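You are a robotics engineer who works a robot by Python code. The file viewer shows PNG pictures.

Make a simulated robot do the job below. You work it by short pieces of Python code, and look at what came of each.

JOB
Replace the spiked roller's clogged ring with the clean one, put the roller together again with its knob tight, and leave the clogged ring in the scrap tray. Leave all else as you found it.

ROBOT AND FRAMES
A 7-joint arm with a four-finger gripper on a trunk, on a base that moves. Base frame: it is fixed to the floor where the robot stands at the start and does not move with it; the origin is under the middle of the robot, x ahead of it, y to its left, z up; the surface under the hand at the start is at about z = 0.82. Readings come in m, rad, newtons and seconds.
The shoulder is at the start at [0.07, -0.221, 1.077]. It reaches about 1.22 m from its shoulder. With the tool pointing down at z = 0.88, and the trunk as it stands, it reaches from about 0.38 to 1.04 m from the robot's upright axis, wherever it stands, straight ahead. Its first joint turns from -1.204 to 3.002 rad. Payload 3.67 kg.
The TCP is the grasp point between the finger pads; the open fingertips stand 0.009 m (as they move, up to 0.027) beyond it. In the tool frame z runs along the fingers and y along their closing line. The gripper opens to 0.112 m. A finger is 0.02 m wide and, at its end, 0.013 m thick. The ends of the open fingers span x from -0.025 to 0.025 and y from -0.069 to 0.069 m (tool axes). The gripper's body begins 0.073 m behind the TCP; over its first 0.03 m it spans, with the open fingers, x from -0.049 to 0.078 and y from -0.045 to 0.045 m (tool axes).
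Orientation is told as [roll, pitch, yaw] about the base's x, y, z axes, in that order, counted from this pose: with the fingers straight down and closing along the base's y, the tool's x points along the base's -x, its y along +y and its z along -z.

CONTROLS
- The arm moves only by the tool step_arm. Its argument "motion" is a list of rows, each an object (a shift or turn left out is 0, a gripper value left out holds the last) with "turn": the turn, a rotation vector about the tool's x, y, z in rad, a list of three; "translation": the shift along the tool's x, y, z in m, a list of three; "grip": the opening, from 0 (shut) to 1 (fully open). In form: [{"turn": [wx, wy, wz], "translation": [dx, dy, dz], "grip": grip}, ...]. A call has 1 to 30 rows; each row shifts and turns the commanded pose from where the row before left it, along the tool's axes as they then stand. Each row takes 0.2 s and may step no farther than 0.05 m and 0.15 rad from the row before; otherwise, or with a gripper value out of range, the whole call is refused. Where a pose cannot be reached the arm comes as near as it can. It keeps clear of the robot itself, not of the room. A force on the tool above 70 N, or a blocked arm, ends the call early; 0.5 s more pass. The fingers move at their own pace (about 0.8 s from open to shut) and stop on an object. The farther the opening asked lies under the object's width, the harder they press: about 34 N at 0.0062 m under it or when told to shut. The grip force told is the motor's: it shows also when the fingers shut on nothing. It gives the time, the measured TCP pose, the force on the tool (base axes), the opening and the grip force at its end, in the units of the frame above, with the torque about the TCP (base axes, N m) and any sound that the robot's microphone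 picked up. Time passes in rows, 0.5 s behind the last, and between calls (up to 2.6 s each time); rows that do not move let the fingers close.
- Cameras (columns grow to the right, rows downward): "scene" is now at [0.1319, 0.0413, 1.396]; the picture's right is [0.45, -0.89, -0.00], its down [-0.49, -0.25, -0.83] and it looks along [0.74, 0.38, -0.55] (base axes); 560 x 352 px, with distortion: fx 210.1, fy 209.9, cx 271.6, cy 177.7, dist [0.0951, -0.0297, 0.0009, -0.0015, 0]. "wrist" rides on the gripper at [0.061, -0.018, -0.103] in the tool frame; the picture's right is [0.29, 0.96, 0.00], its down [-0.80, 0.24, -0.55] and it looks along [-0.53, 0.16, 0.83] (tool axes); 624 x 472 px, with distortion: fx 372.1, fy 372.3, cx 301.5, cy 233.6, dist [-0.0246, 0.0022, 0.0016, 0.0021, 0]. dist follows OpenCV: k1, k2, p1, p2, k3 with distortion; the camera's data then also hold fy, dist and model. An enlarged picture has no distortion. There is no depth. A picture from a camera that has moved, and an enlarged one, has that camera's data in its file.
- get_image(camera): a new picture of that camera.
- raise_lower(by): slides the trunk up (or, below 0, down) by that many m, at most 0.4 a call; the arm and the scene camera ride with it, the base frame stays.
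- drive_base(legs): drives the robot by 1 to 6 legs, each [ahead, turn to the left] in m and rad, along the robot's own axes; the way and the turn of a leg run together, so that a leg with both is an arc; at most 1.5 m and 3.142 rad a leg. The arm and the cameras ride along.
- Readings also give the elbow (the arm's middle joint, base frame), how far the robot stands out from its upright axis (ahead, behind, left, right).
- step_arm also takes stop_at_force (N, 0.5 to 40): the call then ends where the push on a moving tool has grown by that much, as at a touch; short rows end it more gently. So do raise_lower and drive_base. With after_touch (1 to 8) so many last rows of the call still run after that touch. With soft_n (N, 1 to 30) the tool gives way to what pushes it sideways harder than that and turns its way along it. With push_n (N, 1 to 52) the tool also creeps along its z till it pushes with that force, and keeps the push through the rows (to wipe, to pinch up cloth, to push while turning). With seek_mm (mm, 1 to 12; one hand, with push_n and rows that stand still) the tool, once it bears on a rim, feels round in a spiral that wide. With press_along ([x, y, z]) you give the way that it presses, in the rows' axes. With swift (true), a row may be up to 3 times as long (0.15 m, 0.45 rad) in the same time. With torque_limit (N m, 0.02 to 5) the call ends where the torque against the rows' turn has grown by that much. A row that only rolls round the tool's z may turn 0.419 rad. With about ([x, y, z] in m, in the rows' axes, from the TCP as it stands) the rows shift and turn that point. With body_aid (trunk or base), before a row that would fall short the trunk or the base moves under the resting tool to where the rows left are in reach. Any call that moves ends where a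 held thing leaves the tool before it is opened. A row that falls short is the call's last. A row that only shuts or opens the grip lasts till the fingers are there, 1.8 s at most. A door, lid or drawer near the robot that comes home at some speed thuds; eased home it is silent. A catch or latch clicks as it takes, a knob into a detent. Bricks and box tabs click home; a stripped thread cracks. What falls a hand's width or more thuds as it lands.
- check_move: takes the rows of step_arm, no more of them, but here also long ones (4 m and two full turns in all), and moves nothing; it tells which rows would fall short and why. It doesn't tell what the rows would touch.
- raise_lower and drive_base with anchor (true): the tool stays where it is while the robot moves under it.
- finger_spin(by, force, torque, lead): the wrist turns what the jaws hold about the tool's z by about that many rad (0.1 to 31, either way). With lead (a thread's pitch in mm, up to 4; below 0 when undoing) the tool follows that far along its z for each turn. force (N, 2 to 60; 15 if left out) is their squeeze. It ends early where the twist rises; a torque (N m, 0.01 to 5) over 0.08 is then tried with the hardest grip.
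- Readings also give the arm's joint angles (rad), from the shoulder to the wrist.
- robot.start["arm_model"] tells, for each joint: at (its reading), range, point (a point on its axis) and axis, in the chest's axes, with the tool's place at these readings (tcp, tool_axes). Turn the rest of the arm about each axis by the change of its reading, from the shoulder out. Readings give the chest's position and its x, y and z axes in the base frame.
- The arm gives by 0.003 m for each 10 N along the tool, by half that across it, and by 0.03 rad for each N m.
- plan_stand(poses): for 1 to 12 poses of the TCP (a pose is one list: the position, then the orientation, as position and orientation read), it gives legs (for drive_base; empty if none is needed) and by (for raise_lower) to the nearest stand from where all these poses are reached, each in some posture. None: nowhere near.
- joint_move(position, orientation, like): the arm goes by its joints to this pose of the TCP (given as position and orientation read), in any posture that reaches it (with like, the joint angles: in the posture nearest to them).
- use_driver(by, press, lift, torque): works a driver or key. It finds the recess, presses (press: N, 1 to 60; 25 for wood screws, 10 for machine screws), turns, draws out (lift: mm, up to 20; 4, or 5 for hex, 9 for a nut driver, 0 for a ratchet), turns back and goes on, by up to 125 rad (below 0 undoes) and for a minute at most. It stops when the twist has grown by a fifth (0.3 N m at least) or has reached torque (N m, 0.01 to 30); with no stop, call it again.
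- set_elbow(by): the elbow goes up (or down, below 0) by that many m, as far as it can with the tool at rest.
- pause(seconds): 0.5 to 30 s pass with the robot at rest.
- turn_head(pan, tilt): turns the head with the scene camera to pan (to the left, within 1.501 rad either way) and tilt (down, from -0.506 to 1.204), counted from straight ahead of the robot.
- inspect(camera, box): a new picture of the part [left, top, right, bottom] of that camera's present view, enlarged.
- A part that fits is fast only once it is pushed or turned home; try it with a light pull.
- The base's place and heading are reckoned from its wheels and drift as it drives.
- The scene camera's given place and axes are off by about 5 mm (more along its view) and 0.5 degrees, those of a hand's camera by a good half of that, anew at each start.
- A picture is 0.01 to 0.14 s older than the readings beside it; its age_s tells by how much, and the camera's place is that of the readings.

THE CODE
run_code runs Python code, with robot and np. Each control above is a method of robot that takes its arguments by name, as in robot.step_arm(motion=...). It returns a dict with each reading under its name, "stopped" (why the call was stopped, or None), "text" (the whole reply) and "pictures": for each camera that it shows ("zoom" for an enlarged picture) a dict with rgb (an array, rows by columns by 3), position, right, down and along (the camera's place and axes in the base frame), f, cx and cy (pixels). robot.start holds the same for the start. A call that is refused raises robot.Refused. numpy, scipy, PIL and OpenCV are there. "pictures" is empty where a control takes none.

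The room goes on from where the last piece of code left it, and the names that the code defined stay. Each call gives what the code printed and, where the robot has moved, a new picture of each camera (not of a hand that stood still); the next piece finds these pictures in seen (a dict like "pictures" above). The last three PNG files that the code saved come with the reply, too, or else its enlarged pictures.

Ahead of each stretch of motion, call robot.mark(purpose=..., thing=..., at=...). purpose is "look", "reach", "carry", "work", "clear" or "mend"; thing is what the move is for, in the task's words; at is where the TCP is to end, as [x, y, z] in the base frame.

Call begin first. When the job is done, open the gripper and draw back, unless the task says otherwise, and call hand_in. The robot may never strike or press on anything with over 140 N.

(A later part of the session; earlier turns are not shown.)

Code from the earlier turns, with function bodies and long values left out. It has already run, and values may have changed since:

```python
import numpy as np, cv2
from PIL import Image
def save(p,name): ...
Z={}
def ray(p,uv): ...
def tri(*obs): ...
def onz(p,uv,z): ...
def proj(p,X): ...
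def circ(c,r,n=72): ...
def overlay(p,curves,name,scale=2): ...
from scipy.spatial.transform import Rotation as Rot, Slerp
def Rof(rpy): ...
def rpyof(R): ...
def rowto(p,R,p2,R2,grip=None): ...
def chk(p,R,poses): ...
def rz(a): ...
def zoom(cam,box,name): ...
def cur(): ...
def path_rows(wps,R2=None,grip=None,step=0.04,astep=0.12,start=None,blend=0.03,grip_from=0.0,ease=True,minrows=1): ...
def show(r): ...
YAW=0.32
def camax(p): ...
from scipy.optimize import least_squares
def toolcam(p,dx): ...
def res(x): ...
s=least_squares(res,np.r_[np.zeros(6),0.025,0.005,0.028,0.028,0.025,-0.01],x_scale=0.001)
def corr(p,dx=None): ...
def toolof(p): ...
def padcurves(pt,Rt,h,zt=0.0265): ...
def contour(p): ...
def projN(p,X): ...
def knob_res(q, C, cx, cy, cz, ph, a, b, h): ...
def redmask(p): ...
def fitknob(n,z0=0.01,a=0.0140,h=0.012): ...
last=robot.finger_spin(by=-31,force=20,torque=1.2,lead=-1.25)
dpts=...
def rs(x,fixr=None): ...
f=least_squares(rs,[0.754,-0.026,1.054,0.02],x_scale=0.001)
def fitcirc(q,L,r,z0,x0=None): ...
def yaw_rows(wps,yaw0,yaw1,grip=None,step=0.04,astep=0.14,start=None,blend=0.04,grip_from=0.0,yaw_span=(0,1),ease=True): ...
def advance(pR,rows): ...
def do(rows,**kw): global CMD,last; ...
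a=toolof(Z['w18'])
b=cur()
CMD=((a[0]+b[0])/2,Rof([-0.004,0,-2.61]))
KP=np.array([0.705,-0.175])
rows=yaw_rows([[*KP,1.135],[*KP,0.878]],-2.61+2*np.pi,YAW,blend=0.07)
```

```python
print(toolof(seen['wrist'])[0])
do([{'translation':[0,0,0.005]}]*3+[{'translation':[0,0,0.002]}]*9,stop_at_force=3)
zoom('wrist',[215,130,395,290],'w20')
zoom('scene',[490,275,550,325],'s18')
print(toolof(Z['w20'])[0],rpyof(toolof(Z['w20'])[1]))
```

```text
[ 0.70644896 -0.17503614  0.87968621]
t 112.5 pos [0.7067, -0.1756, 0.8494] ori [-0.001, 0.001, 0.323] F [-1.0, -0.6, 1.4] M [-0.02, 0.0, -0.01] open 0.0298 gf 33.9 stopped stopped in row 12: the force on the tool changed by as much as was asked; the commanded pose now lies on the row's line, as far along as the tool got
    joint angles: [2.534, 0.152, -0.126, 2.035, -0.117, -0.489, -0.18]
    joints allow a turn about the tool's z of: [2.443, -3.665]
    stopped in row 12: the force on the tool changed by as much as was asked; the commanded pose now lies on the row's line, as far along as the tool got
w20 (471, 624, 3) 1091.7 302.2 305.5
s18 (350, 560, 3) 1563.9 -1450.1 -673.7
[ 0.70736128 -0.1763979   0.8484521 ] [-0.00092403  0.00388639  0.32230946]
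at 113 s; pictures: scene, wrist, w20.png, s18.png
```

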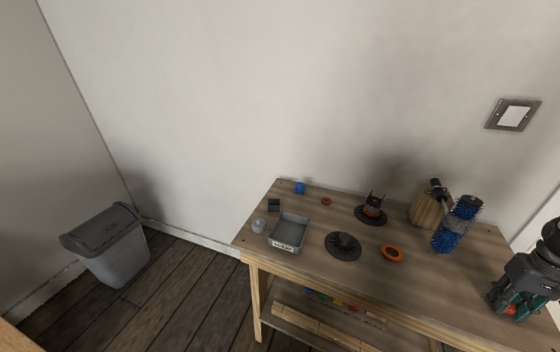

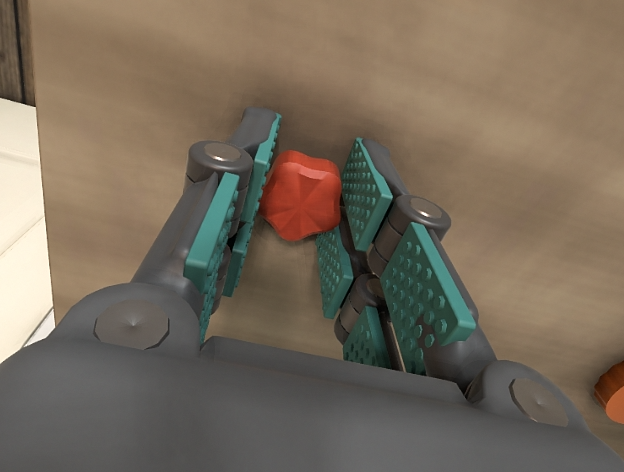

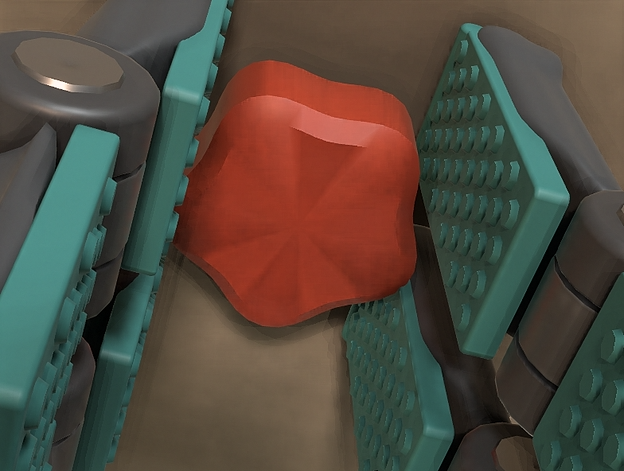

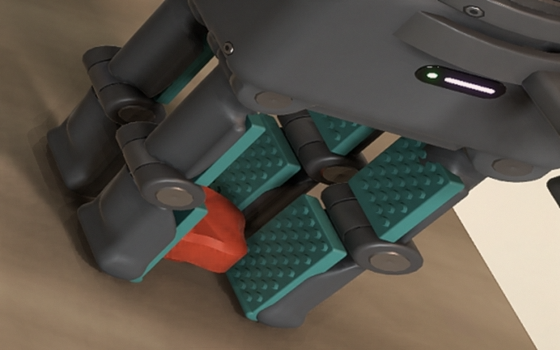

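```python
KNOB_SET=dict(pos=np.array([0.7069,-0.1758,0.8492]),ori=last['orientation'])
CMD=(np.array([0.7066,-0.1755,0.8492]),Rof([0,0,0.32]))
robot.mark(purpose='clear',thing="roller's knob",at=[0.7066,-0.1755,0.89])
do([{'grip':0.47}])
zoom('wrist',[215,130,395,290],'w21')
AX=np.array([0.7543,-0.0264])
robot.mark(purpose='reach',thing="roller's end disc",at=[*AX,1.070])
rows=yaw_rows([[0.7066,-0.1755,1.125],[*AX,1.125],[*AX,1.095]],YAW,YAW,blend=0.06)
do(rows)
zoom('wrist',[230,90,380,250],'w22')
zoom('scene',[450,160,520,220],'s19')
print(toolof(Z['w22'])[0],rpyof(toolof(Z['w22'])[1]))
```

```text
t 113.1 pos [0.7062, -0.1751, 0.849] ori [-0.001, 0.001, 0.323] F [0.4, 0.0, -0.4] M [0.01, 0.0, -0.02] open 0.0525 gf 0.1 stopped None
    mean force: [0.12, -0.07, 0.43]
    joint angles: [2.534, 0.152, -0.124, 2.035, -0.117, -0.489, -0.18]
    joints allow a turn about the tool's z of: [2.443, -3.665]
   cmd [ 0.7066 -0.1755  0.8492] [0.   0.   0.32]
w21 (471, 624, 3) 1091.7 302.2 305.5
t 116.2 pos [0.7541, -0.0272, 1.0939] ori [-0.001, -0.001, 0.323] F [0.2, 0.2, 1.0] M [0.01, 0.01, -0.01] open 0.0525 gf 0.0 stopped None
    joint angles: [2.747, -0.021, 0.024, 1.742, 0.01, -1.004, -0.066]
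    joints allow a turn about the tool's z of: [1.047, -3.665]
   cmd [ 0.7543 -0.0264  1.095 ] [0.   0.   0.32]
w22 (471, 624, 3) 1088.8 302.1 423.0
s19 (350, 560, 3) 1283.9 -951.4 104.0
[ 0.75415856 -0.02757406  1.09499043] [-0.00181548  0.00117925  0.32250073]
at 116 s; pictures: scene, wrist, w21.png, w22.png, s19.png
```

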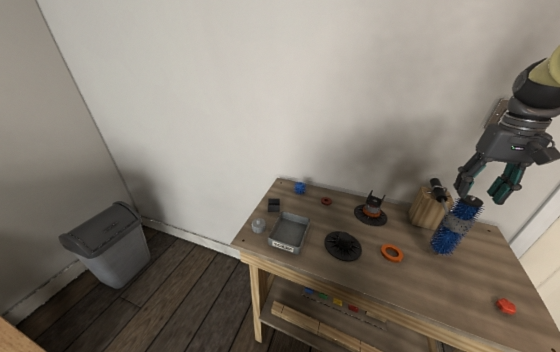

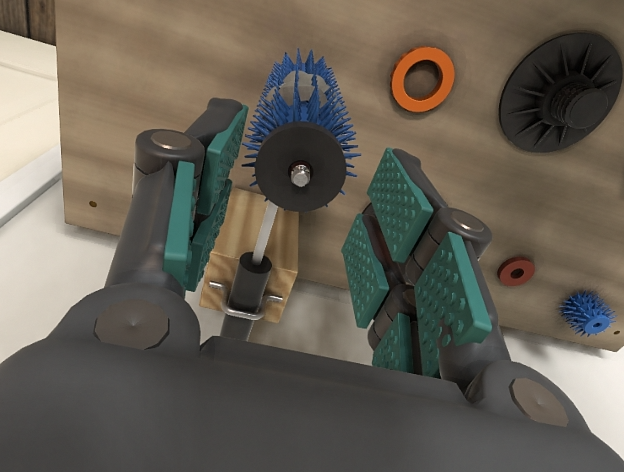

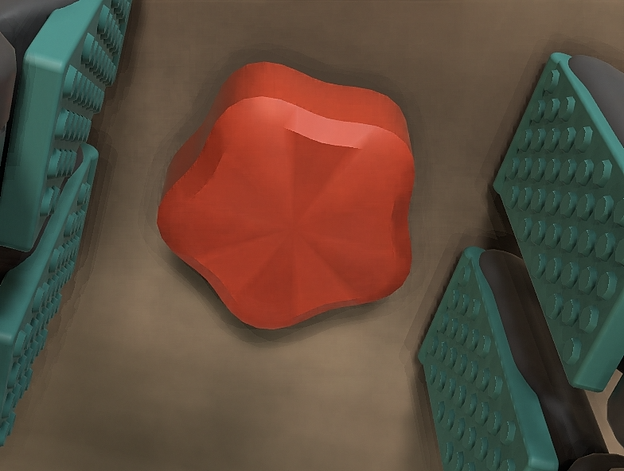

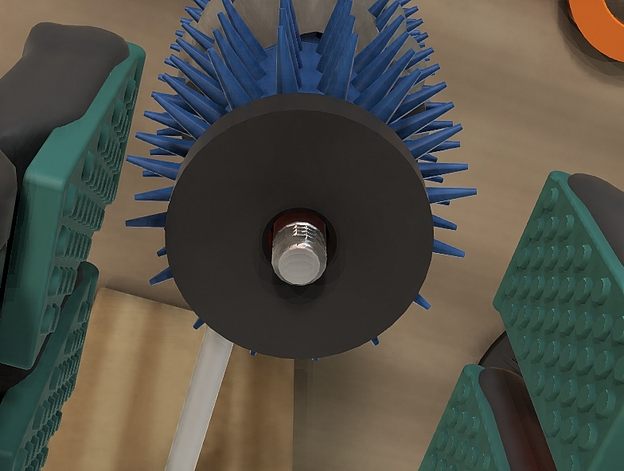

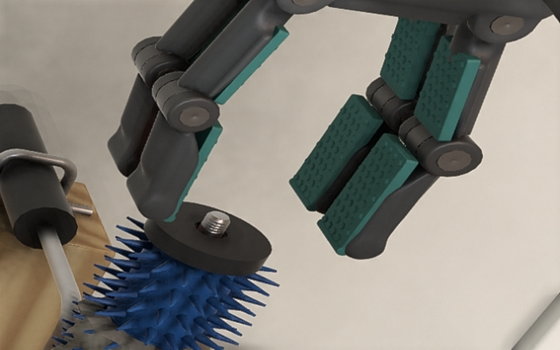

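```python
zoom('wrist',[275,152,327,194],'w23')
zoom('scene',[452,192,488,218],'s20')
zoom('wrist',[485,245,550,295],'w24')
for n in ('w23','s20'):
    a=np.asarray(Z[n]['rgb']).astype(float)/255
    Image.fromarray((np.clip(a**0.55*1.1,0,1)*255).astype(np.uint8)).resize((a.shape[1]*2,a.shape[0]*2),Image.BICUBIC).save(n+'b.png')
```

```text
w23 (471, 624, 3) 4160.6 318.0 913.9
s20 (350, 560, 3) 2949.7 -2361.2 -187.3
w24 (471, 624, 3) 3476.4 -1715.5 -104.4
at 116 s; pictures: w24.png, w23b.png, s20b.png
```

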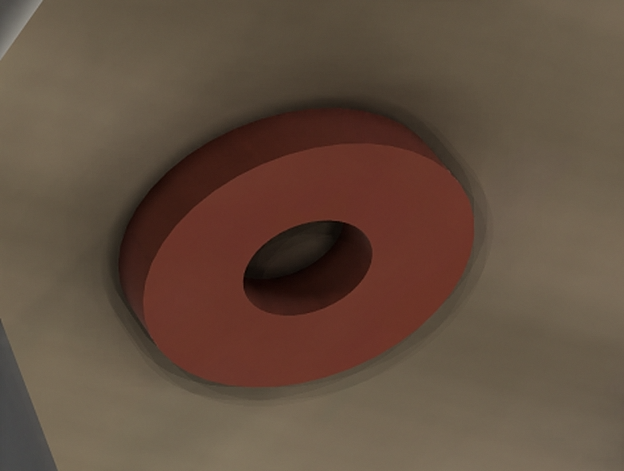

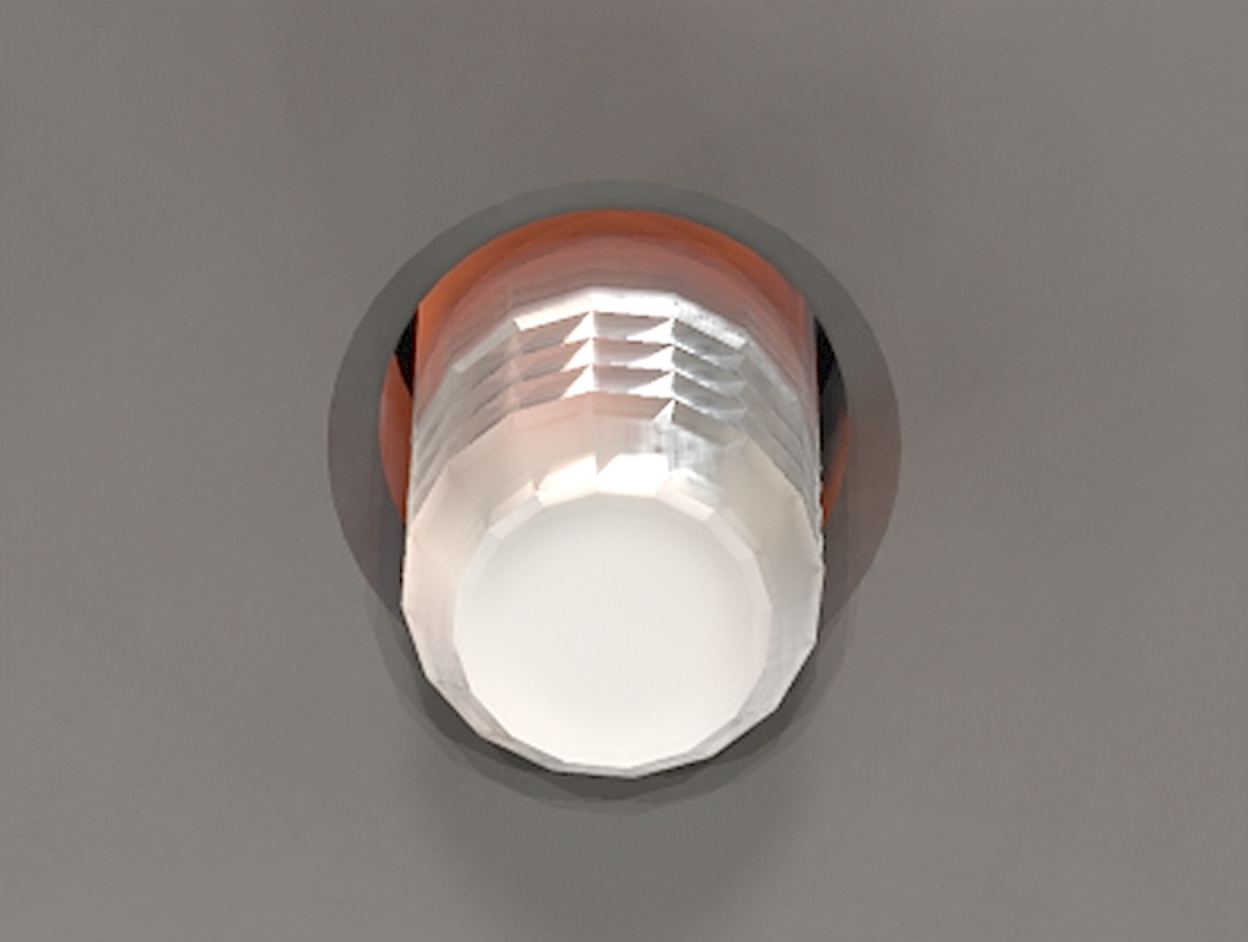

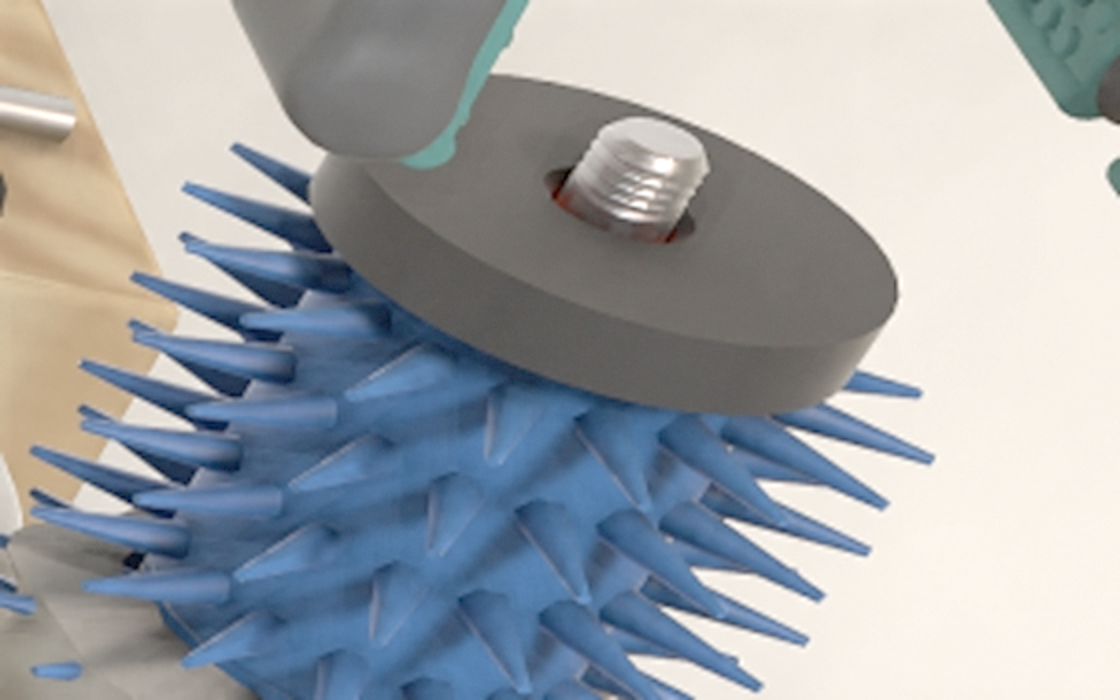

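```python
dpts['w22']=[(300,110),(240,124),(190,165),(166,235),(180,295),(230,343),(300,358),(370,340),(420,290),(433,235),(415,170),(365,125)]
print(fitcirc(corr(Z['w22']),dpts['w22'],0.02,1.05,[0.754,-0.026]))
print(fitcirc(Z['w22'],dpts['w22'],0.02,1.05,[0.754,-0.026]))
fitknob('w21',a=0.0155)
# joint fit: camera mount + cap + per-picture pose noise + pads
names=[n for n in dpts if n!='w7']
def res2(x):
    dx=x[:6];r=list(res(x[:12]))
    c=x[12:16]
    for i,n in enumerate(names):
        e=x[16+3*i:19+3*i];q=corr(Z[n],dx);q['position']=q['position']+e
        for uv in dpts[n]:
            P=onz(q,uv,c[2]);r.append((np.hypot(P[0]-c[0],P[1]-c[1])-c[3])/0.0002)
        r+=list(e/0.0007)
    return np.array(r)
x0=np.r_[s.x,0.754,-0.026,1.05,0.02,np.zeros(3*len(names))]
g=least_squares(res2,x0,x_scale=0.001);print(g.x[:6].round(4),g.x[6:12].round(4),g.x[12:16].round(4));print(g.x[16:].reshape(-1,3).round(4))
print(np.sqrt(np.diag(np.linalg.inv(g.jac.T@g.jac)))[:16].round(4))
wp=[(145,300),(165,245),(230,185),(330,145),(420,155),(470,205),(465,275),(400,340),(300,383),(200,378)]
for z in (0.820,0.823,0.826):
    P=np.array([onz(corr(Z['w24']),uv,z) for uv in wp]);f=least_squares(lambda x:np.hypot(P[:,0]-x[0],P[:,1]-x[1])-x[2],[*P.mean(0)[:2],0.015]);print(z,f.x.round(4))
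```

```text
(array([ 0.7568, -0.0257,  1.0482]), np.float64(0.17))
(array([ 0.7574, -0.0248,  1.0479]), np.float64(0.17))
w21 [-1.500e-03 -2.000e-04  1.330e-02  6.165e-01] 0.26 [ 0.7083 -0.1758  0.8348]
[ 0.0024 -0.0021 -0.     -0.0055  0.0004 -0.005 ] [ 0.0242  0.0054  0.0283  0.0302  0.0293 -0.0153] [ 0.7544 -0.0264  1.0493  0.0199]
[[-0.0002  0.0005 -0.0004]
 [ 0.0012 -0.0014  0.0005]
 [ 0.0004  0.     -0.0002]
 [-0.0009  0.0006 -0.0001]
 [-0.0006  0.0003  0.0002]]
[0.001  0.0004 0.002  0.0024 0.0032 0.0023 0.0004 0.0001 0.0004 0.0004
 0.0028 0.0024 0.0003 0.0003 0.0031 0.0003]
0.82 [0.7925 0.3506 0.0221]
0.823 [0.7918 0.3473 0.0219]
0.826 [0.791  0.344  0.0217]
at 116 s; pictures: none, as the robot has not moved
```

```python
def res3(x): return np.r_[res2(x),(x[10]-0.0258)/0.0005]
g=least_squares(res3,g.x,x_scale=0.001);print(g.x[:6].round(4),g.x[6:12].round(4),g.x[12:16].round(4))
DX=g.x[:6].copy()
do(yaw_rows([[0.7545,-0.0257,1.0725]],YAW,YAW,step=0.009))
zoom('wrist',[215,120,395,280],'w25')
zoom('scene',[445,175,510,220],'s21')
print(toolof(Z['w25'])[0],rpyof(toolof(Z['w25'])[1]))
```

```text
[ 0.0017 -0.0019 -0.0018 -0.0056 -0.     -0.005 ] [ 0.0239  0.0053  0.028   0.0298  0.0259 -0.0181] [ 0.7544 -0.0264  1.0528  0.0197]
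t 117.7 pos [0.7546, -0.0256, 1.0719] ori [-0.003, -0.003, 0.323] F [-0.2, -0.3, 0.2] M [0.0, 0.0, 0.0] open 0.0525 gf 0.1 stopped None
    joint angles: [2.726, -0.023, 0.026, 1.763, 0.01, -0.963, -0.065]
    joints allow a turn about the tool's z of: [1.047, -3.665]
   cmd [ 0.7545 -0.0257  1.0725] [0.   0.   0.32]
w25 (471, 624, 3) 1091.0 302.1 334.9
s21 (350, 560, 3) 1707.1 -1302.8 22.3
[ 0.75392467 -0.02541924  1.07301673] [ 0.00228382 -0.00119359  0.32045725]
at 118 s; pictures: scene, wrist, w25.png, s21.png
```

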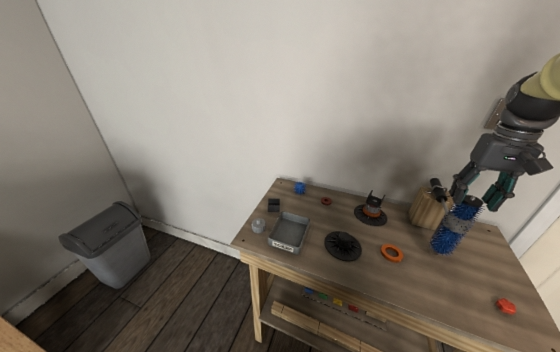

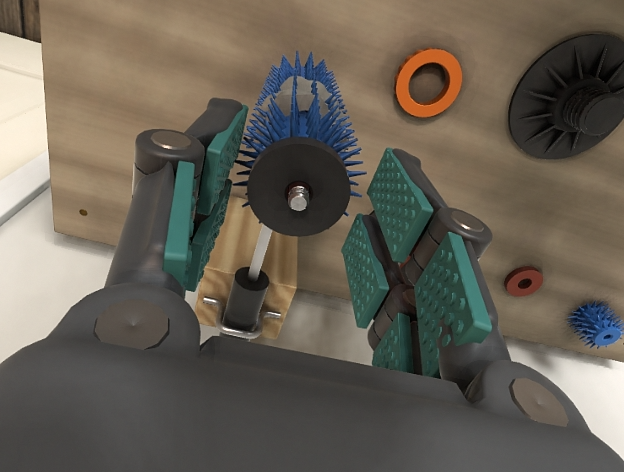

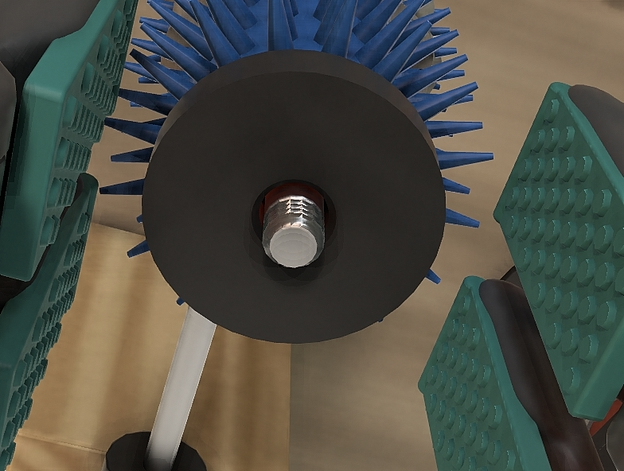

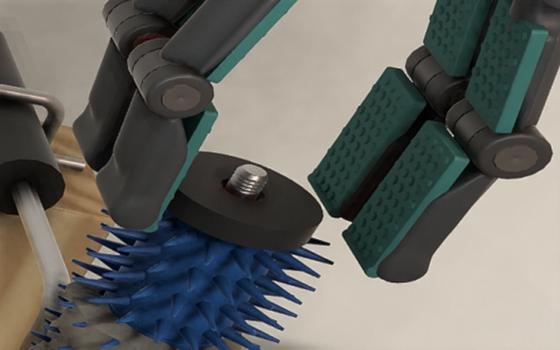

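```python
def fit_tool(n,L,r,z0):
    q=toolcam(Z[n],DX)
    def rr(x): return [(np.linalg.norm(onz(q,uv,x[2])[:2]-x[:2])-r)*1000 for uv in L]
    f=least_squares(rr,[0,0,z0],x_scale=0.001);return f.x.round(4),np.std(f.fun).round(2)
print(fit_tool('w25',[(295,71),(225,87),(168,132),(142,205),(157,272),(215,324),(295,343),(370,325),(427,272),(446,205),(425,135),(368,88)],0.0197,0.02))
robot.mark(purpose='reach',thing="roller's end disc",at=[0.7545,-0.0257,1.0725])
do([{'grip':0.31}])
zoom('wrist',[215,120,395,280],'w26')
```

```text
(array([-0.0006, -0.0003,  0.0212]), np.float64(0.14))
t 118.2 pos [0.7556, -0.0265, 1.0735] ori [-0.003, -0.003, 0.323] F [-1.6, -1.6, 1.1] M [-0.02, 0.0, 0.01] open 0.0372 gf 7.9 stopped None
    mean force: [-0.41, -0.08, 1.39]
    joint angles: [2.728, -0.023, 0.026, 1.763, 0.01, -0.963, -0.065]
    joints allow a turn about the tool's z of: [1.047, -3.665]
   cmd [ 0.7545 -0.0257  1.0725] [0.   0.   0.32]
w26 (471, 624, 3) 1091.0 302.1 334.9
at 118 s; pictures: scene, wrist, w26.png
```

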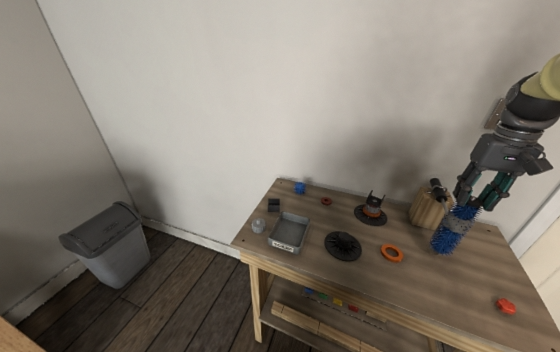

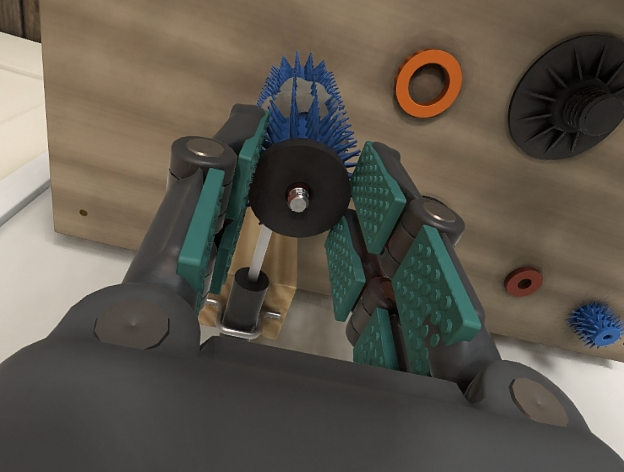

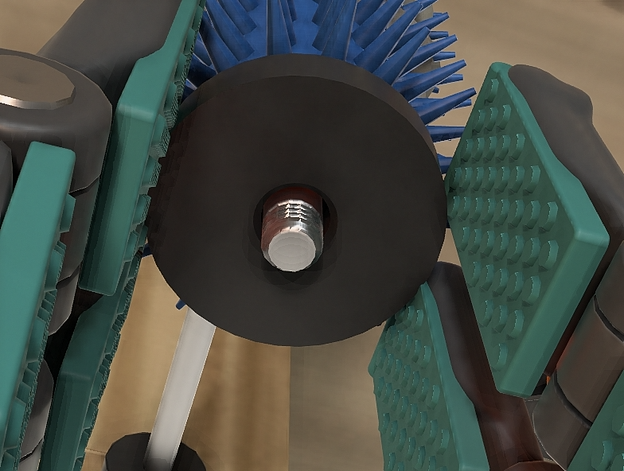

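```python
DP=np.array([0.785,-0.155])
robot.mark(purpose='carry',thing="roller's end disc",at=[*DP,0.848])
do([{'grip':0.275}]+[{'translation':[0,0,-d]} for d in (0.003,0.005,0.008,0.012,0.012,0.005)])
zoom('wrist',[215,70,395,260],'w27')
zoom('scene',[450,165,515,215],'s22')
```

```text
t 120.8 pos [0.7535, -0.026, 1.1166] ori [-0.003, -0.003, 0.323] F [0.1, -0.2, -0.2] M [-0.03, -0.02, 0.01] open 0.0305 gf 0.1 stopped stopped in row 7: the held thing left the tool; the commanded pose is now the measured one
    joint angles: [2.768, -0.021, 0.028, 1.723, 0.009, -1.044, -0.065]
    joints allow a turn about the tool's z of: [1.047, -3.665]
    stopped in row 7: the held thing left the tool; the commanded pose is now the measured one
w27 (471, 624, 3) 916.0 303.9 406.1
s22 (350, 560, 3) 1540.6 -1181.4 89.5
at 121 s; pictures: scene, wrist, w27.png, s22.png
```

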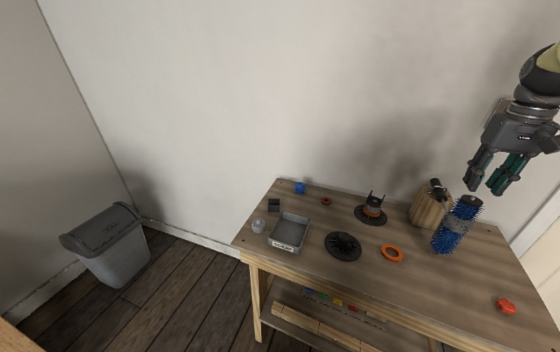

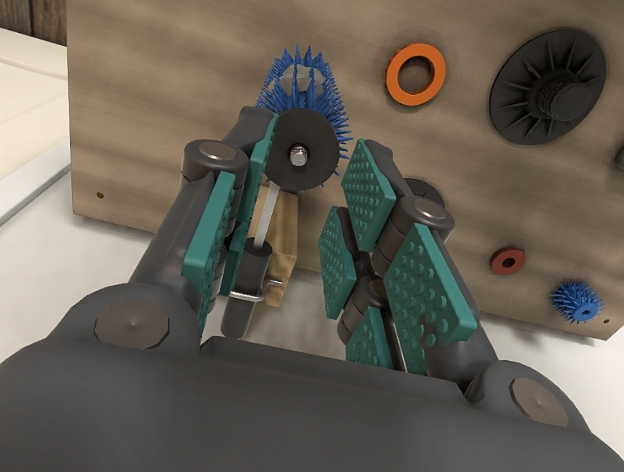

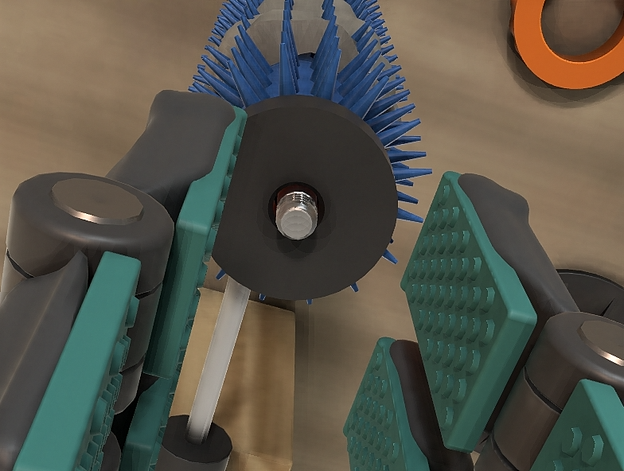

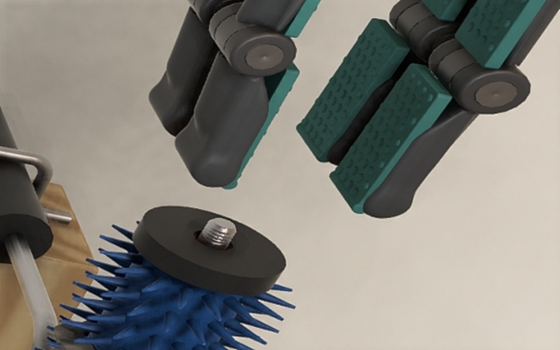

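```python
print(last['text'])
zoom('scene',[452,192,488,218],'s23')
zoom('wrist',[272,133,324,175],'w28')
def bright(n,sc=2,gam=0.55):
    a=np.asarray(Z[n]['rgb']).astype(float)/255
    im=Image.fromarray((np.clip(a**gam*1.1,0,1)*255).astype(np.uint8)).resize((a.shape[1]*sc,a.shape[0]*sc),Image.BICUBIC);return im
Image.fromarray(np.vstack([np.asarray(bright('s20')),np.asarray(bright('s23'))])).save('o1.png')
bright('w28').save('o2.png');bright('w26').save('o3.png')
```

```text
time: 120.8
position: [0.7535, -0.026, 1.1166]
orientation: [-0.003, -0.003, 0.323]
force: [0.1, -0.2, -0.2]
moment: [-0.03, -0.02, 0.01]
opening: 0.0305
grip_force: 0.1
joint angles: [2.768, -0.021, 0.028, 1.723, 0.009, -1.044, -0.065]
elbow: [0.336, -0.1362, 1.5459]
joints allow a turn about the tool's z of: [1.047, -3.665]
trunk travel left (down, up): [-0.525, 0.315]
robot x, y, heading: [-0.0025, -0.0014, 0.227]
stands out: [0.78, 0.28, 0.3, 0.3]
chest position: [-0.0, 0.0004, 1.0771]
chest axes: [[0.9735, 0.2286, -0.0002], [-0.2286, 0.9735, 0.0003], [0.0003, -0.0002, 1.0]]
head pan, tilt: [0.471, 0.586]
stopped in row 7: the held thing left the tool; the commanded pose is now the measured one
s23 (350, 560, 3) 2949.7 -2361.2 -187.3
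w28 (471, 624, 3) 4152.2 351.5 1125.5
at 121 s; pictures: o1.png, o2.png, o3.png
```

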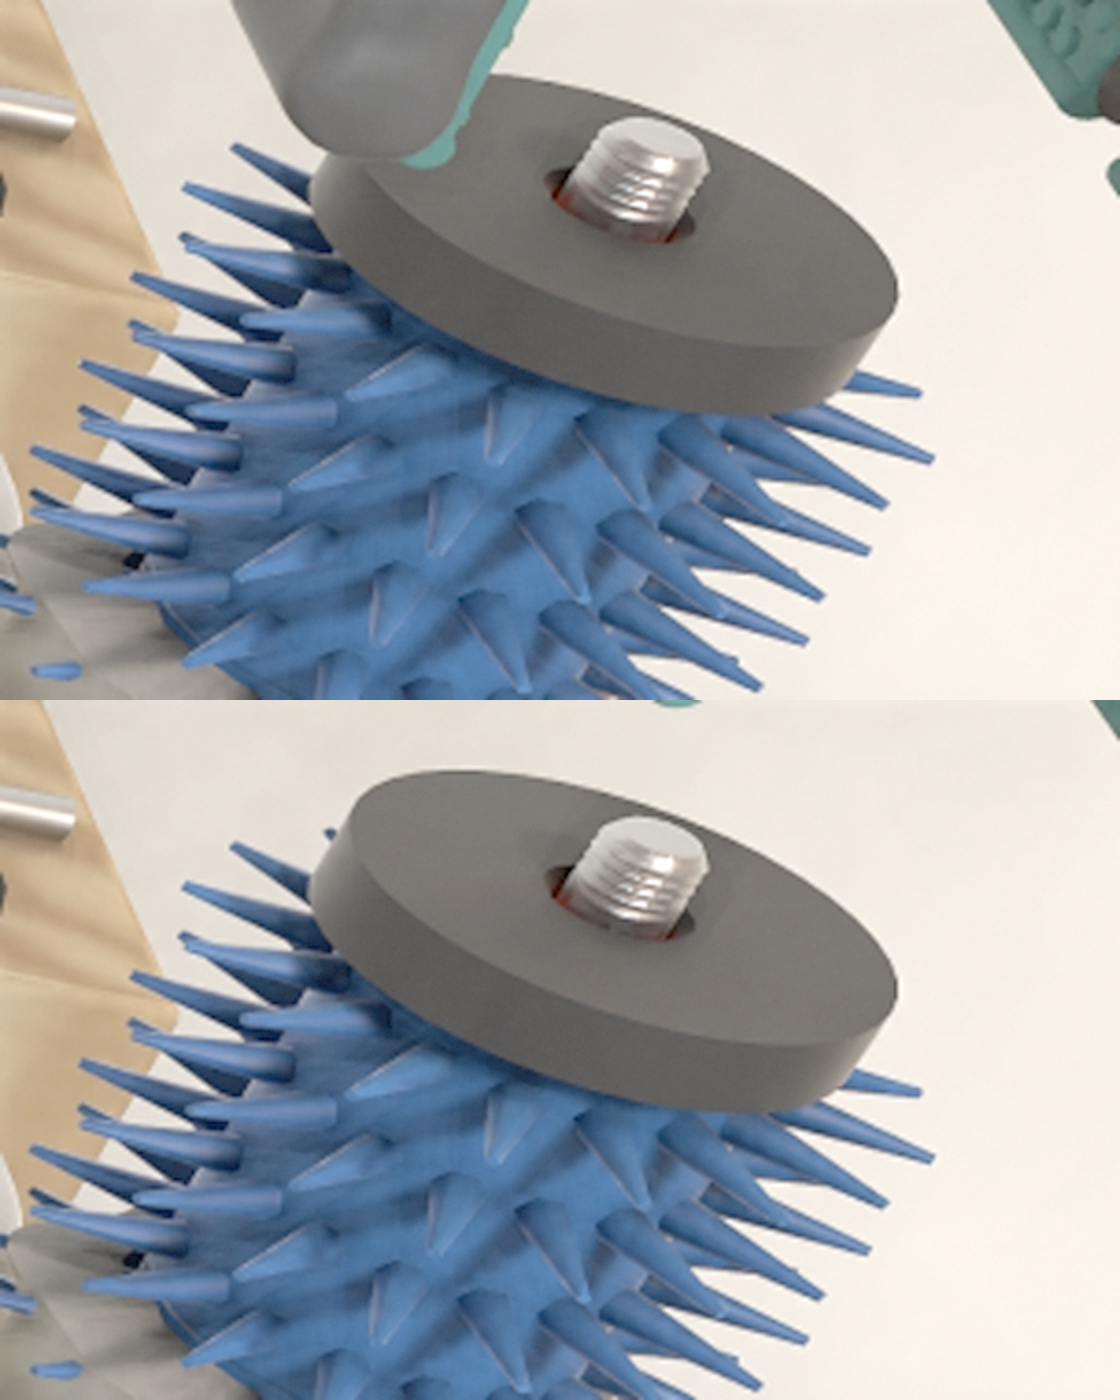

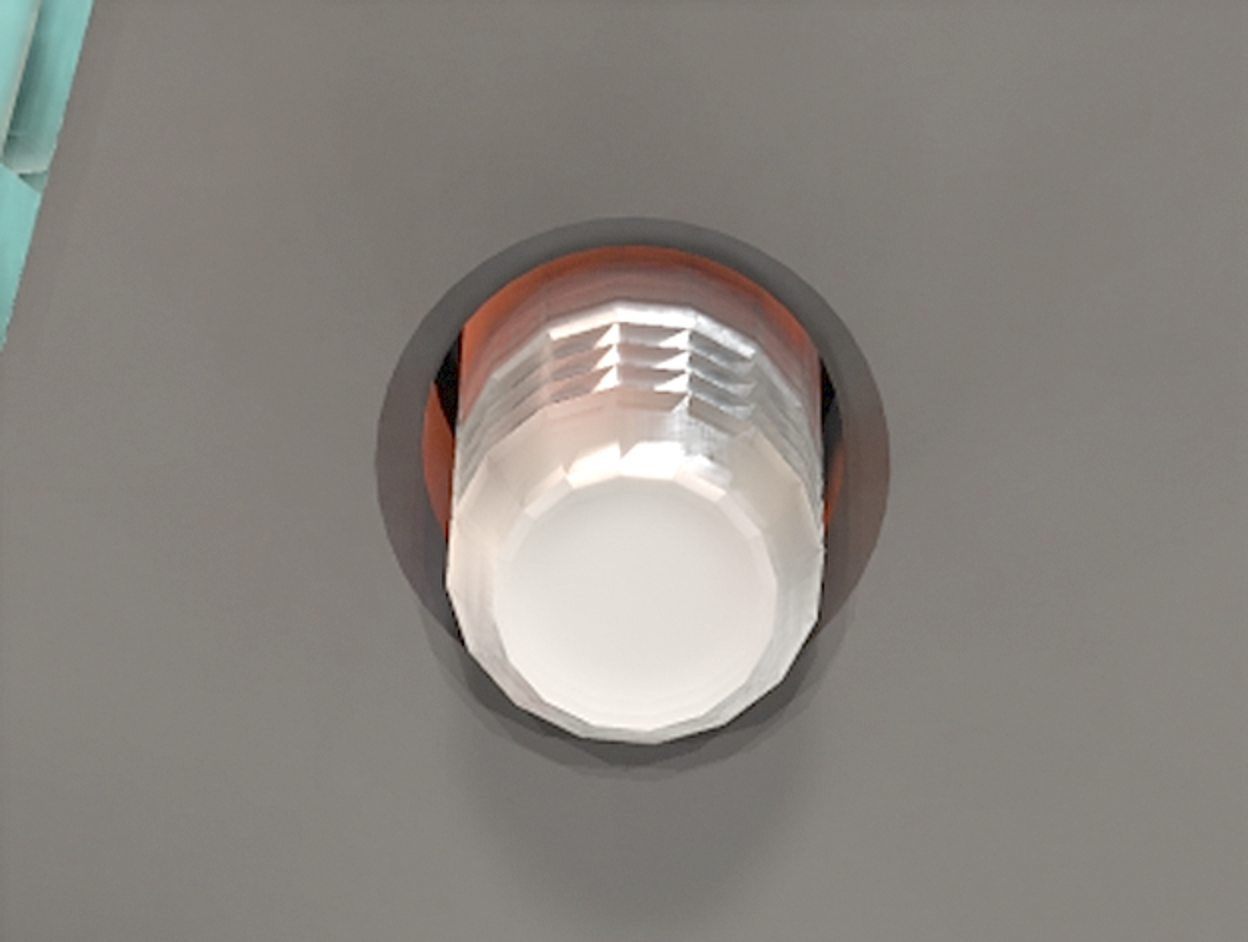

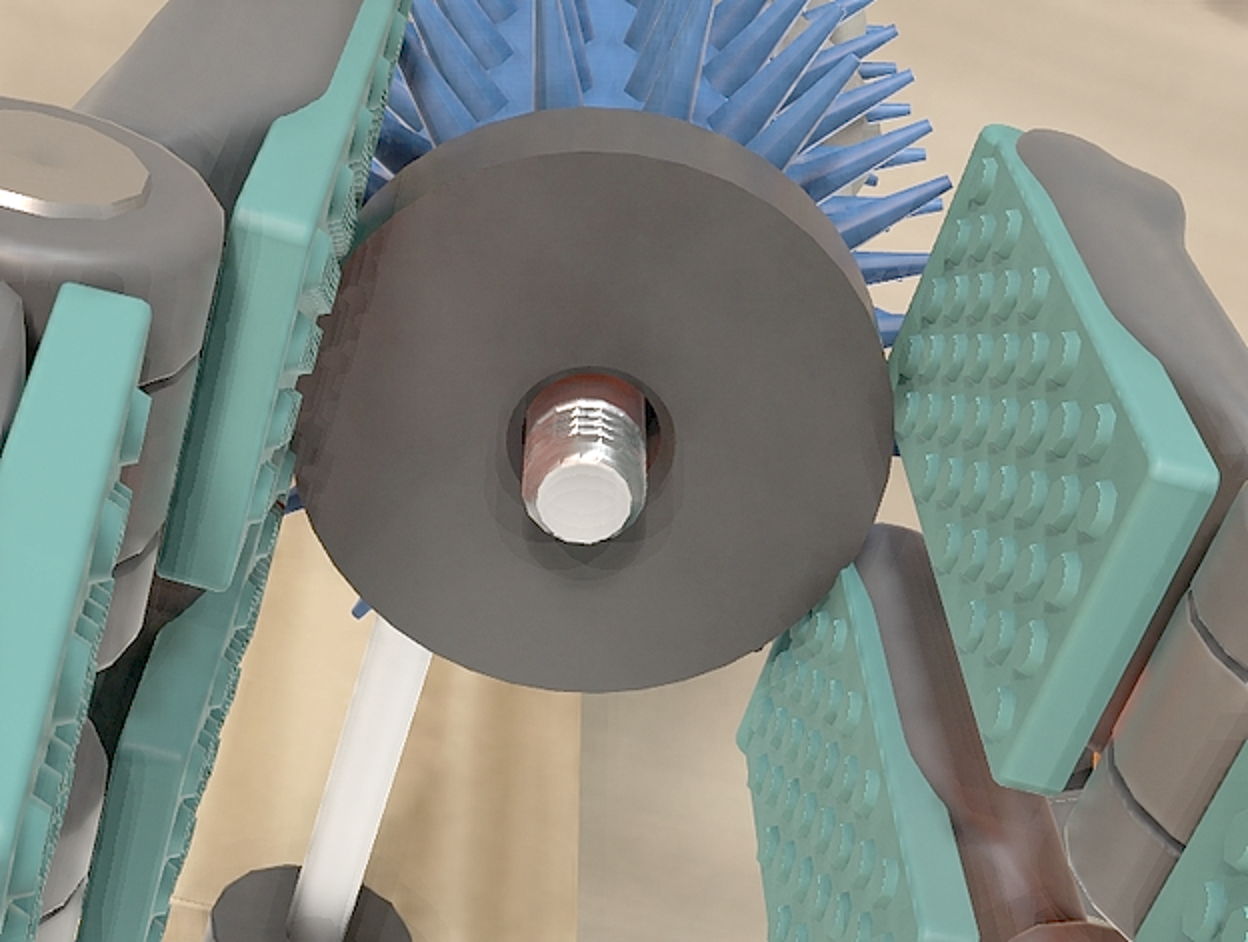

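```python
bright('s21').save('o1.png')
def rotcam(p,w):
    q=dict(p);q['right'],q['down'],q['along']=(camax(p)@Rot.from_rotvec([w[0],w[1],0]).as_matrix()).T;return q
e23=np.array([(450,770),(380,783),(352,820),(385,890),(480,965),(620,1025),(760,1046),(860,1032),(897,985),(860,915),(770,850),(560,778)])-[0,700]
e23=(e23+0.5)/2-0.5
def rr(x):
    q=rotcam(Z['s23'],x[:2]);return [(np.linalg.norm(onz(q,uv,1.0528)[:2]-[0.7544,-0.0264])-x[2])*1000 for uv in e23]
f=least_squares(rr,[0,0,0.02],x_scale=0.001);print(f.x,np.round(f.fun,2));SW=f.x[:2]
pt=np.array([0.7544,-0.0257,1.0725]);Rt=Rof([0,0,0.321])
overlay(rotcam(Z['s21'],SW),padcurves(pt,Rt,0.0265,0.026)+[circ([0.7544,-0.0264,1.0528],0.0197),circ([0.7544,-0.0264,1.0448],0.0197)],'o2.png')
overlay(rotcam(Z['s23'],SW),[circ([0.7544,-0.0264,1.0528],0.0197),circ([0.7544,-0.0264,1.0448],0.0197),circ([0.7544,-0.0264,1.0595],0.003),circ([0.7544,-0.0264,1.0408],0.028),circ([0.7544,-0.0264,1.0],0.015)],'o3.png')
```

```text
[ 0.00146316 -0.00643274  0.02029704] [-0.35 -0.2  -0.37 -0.26  0.63  0.9  -0.32 -0.77 -0.54  0.27  0.85  0.15]
at 121 s; pictures: o1.png, o2.png, o3.png
```

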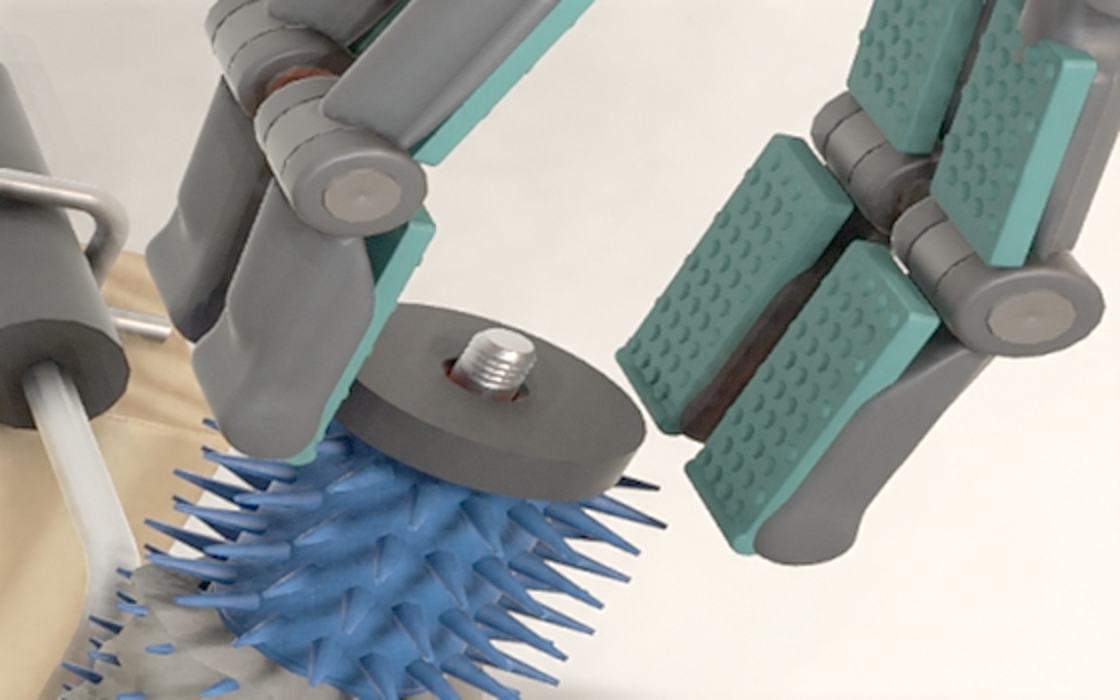

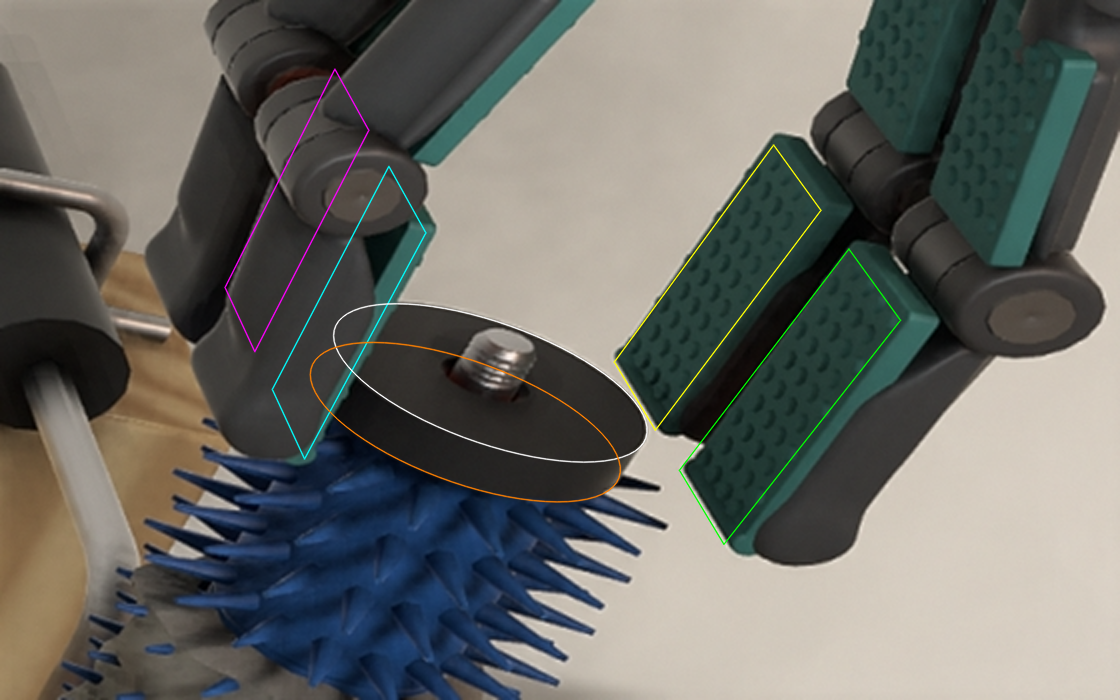

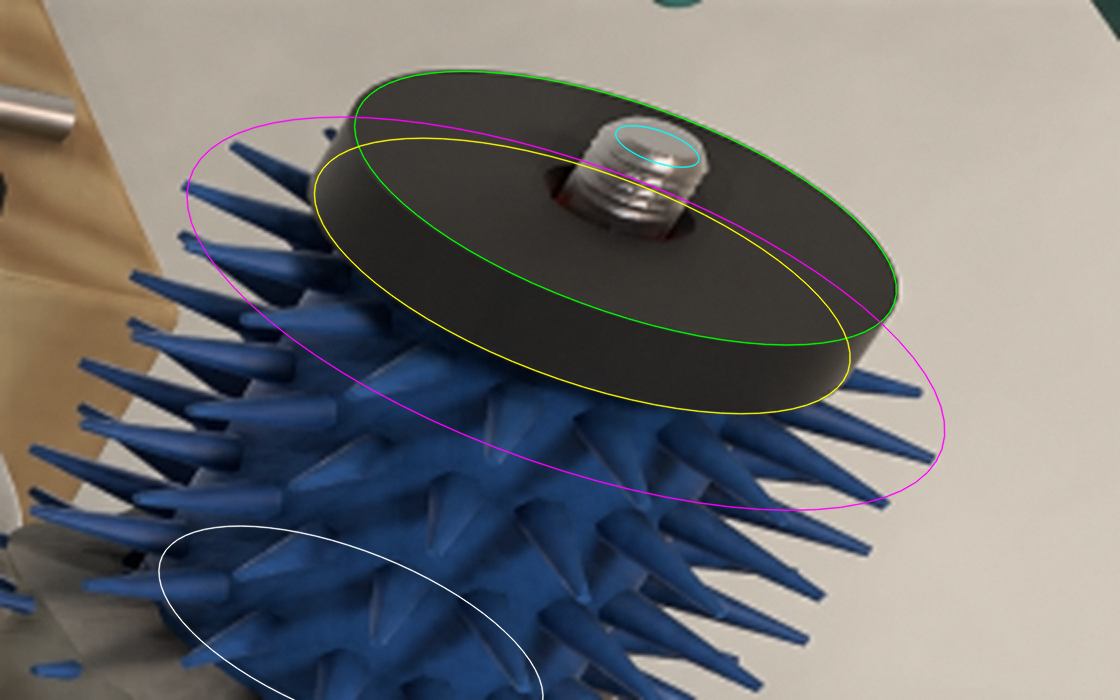

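```python
robot.mark(purpose='mend',thing="roller's end disc",at=[*AX,1.069])
a=toolof(Z['w27']);CMD=(np.array(last['position']),Rof([-0.002,-0.002,0.322]));print(a[0],rpyof(a[1]))
do(yaw_rows([[0.7547,-0.0263,1.082]],YAW,YAW,step=0.012,grip=0.43))
do([{'translation':[0,0,0.003]}]*2+[{'translation':[0,0,0.001]}]*7,stop_at_force=2.5)
zoom('wrist',[215,120,395,280],'w29')
zoom('scene',[445,175,510,220],'s24')
print(toolof(Z['w29'])[0],rpyof(toolof(Z['w29'])[1]))
```

```text
[ 0.75454049 -0.02695684  1.11639236] [-6.57660572e-05  1.51321989e-04  3.21104673e-01]
t 122.2 pos [0.7542, -0.0267, 1.0813] ori [-0.001, -0.001, 0.323] F [0.8, -0.5, 0.0] M [0.02, 0.02, 0.0] open 0.0482 gf 0.0 stopped None
    joint angles: [2.735, -0.021, 0.026, 1.754, 0.009, -0.981, -0.065]
    joints allow a turn about the tool's z of: [1.047, -3.665]
   cmd [ 0.7547 -0.0263  1.082 ] [0.   0.   0.32]
t 124.2 pos [0.7543, -0.0276, 1.0718] ori [-0.001, -0.003, 0.323] F [0.2, 0.2, 0.9] M [0.05, -0.02, -0.03] open 0.0482 gf 0.4 stopped stopped in row 8: the force on the tool changed by as much as was asked; the commanded pose now lies on the row's line, as far along as the tool got
    joint angles: [2.724, -0.019, 0.026, 1.759, 0.009, -0.963, -0.065]
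    joints allow a turn about the tool's z of: [1.047, -3.665]
    stopped in row 8: the force on the tool changed by as much as was asked; the commanded pose now lies on the row's line, as far along as the tool got
w29 (471, 624, 3) 1091.0 302.1 334.9
s24 (350, 560, 3) 1707.1 -1302.8 22.3
[ 0.75532369 -0.02770337  1.07239087] [0.00111235 0.00039589 0.32001315]
at 124 s; pictures: scene, wrist, w29.png, s24.png
```

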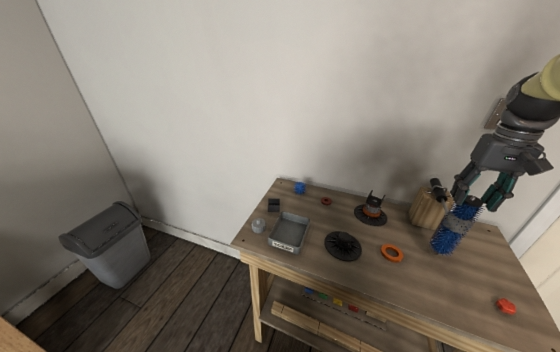

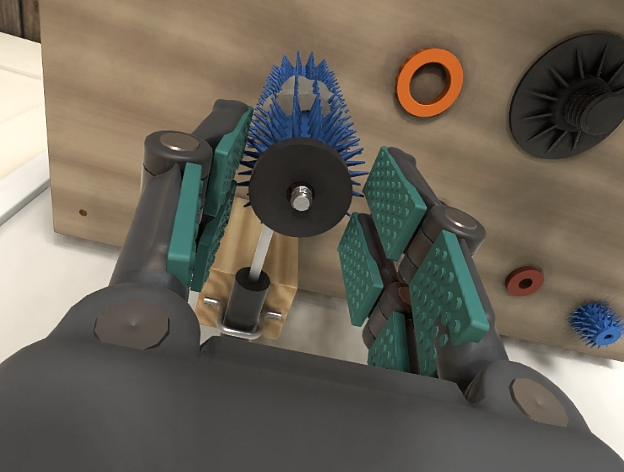

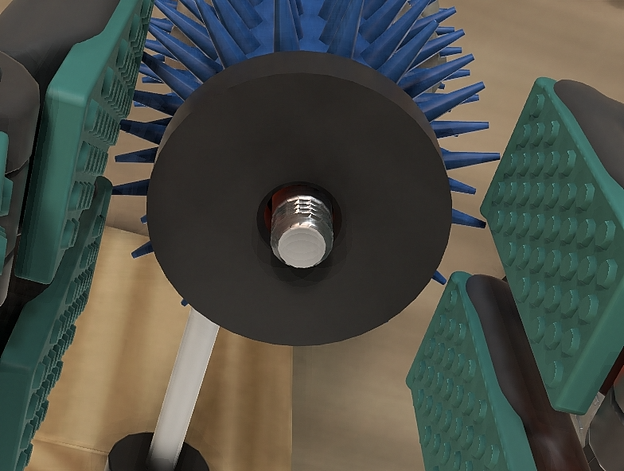

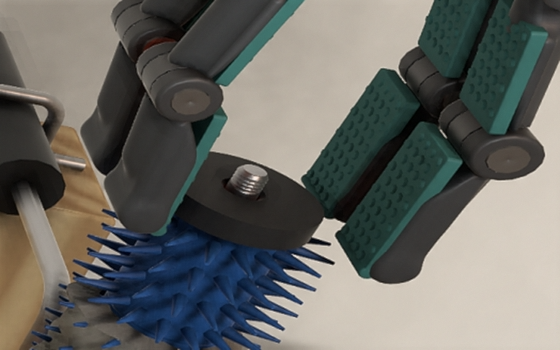

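```python
print(fit_tool('w29',[(300,73),(230,89),(173,134),(147,207),(162,274),(220,326),(300,346),(375,327),(432,274),(452,207),(430,137),(373,90)],0.0197,0.02))
do([{'translation':[0,0.0005,-0.0006]},{'grip':0.0}])
zoom('wrist',[215,120,395,280],'w30')
zoom('scene',[445,175,510,220],'s25')
robot.mark(purpose='carry',thing="roller's end disc",at=[*DP,0.848])
do([{'translation':[0,0,-0.001]}]*4,stop_at_force=8)
zoom('wrist',[215,120,395,280],'w31')
zoom('scene',[445,175,510,220],'s26')
Image.fromarray(np.hstack([np.asarray(bright('w30',1)),np.asarray(bright('w31',1))])).save('o1.png')
Image.fromarray(np.hstack([np.asarray(bright('s25',1)),np.asarray(bright('s26',1))])).save('o2.png')
```

```text
(array([-0.0005,  0.0003,  0.0208]), np.float64(0.13))
t 125.3 pos [0.7552, -0.0263, 1.0721] ori [-0.001, -0.001, 0.323] F [-1.0, 0.2, 0.7] M [0.06, 0.03, 0.01] open 0.0369 gf 33.6 stopped None
    joint angles: [2.726, -0.019, 0.028, 1.759, 0.009, -0.965, -0.065]
    joints allow a turn about the tool's z of: [1.047, -3.665]
   cmd [ 0.7541 -0.0271  1.0724] [-0.001 -0.003  0.323]
w30 (471, 624, 3) 1091.0 302.1 334.9
s25 (350, 560, 3) 1707.1 -1302.8 22.3
t 126.4 pos [0.7545, -0.0251, 1.0771] ori [-0.003, -0.003, 0.323] F [1.5, -1.0, -0.4] M [-0.02, -0.01, 0.0] open 0.0369 gf 34.3 stopped None
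    joint angles: [2.731, -0.023, 0.028, 1.759, 0.009, -0.97, -0.063]
    joints allow a turn about the tool's z of: [1.047, -3.665]
   cmd [ 0.7541 -0.0271  1.0764] [-0.001 -0.003  0.323]
w31 (471, 624, 3) 1091.0 302.1 334.9
s26 (350, 560, 3) 1707.1 -1302.8 22.3
at 126 s; pictures: scene, wrist, s26.png, o1.png, o2.png
```

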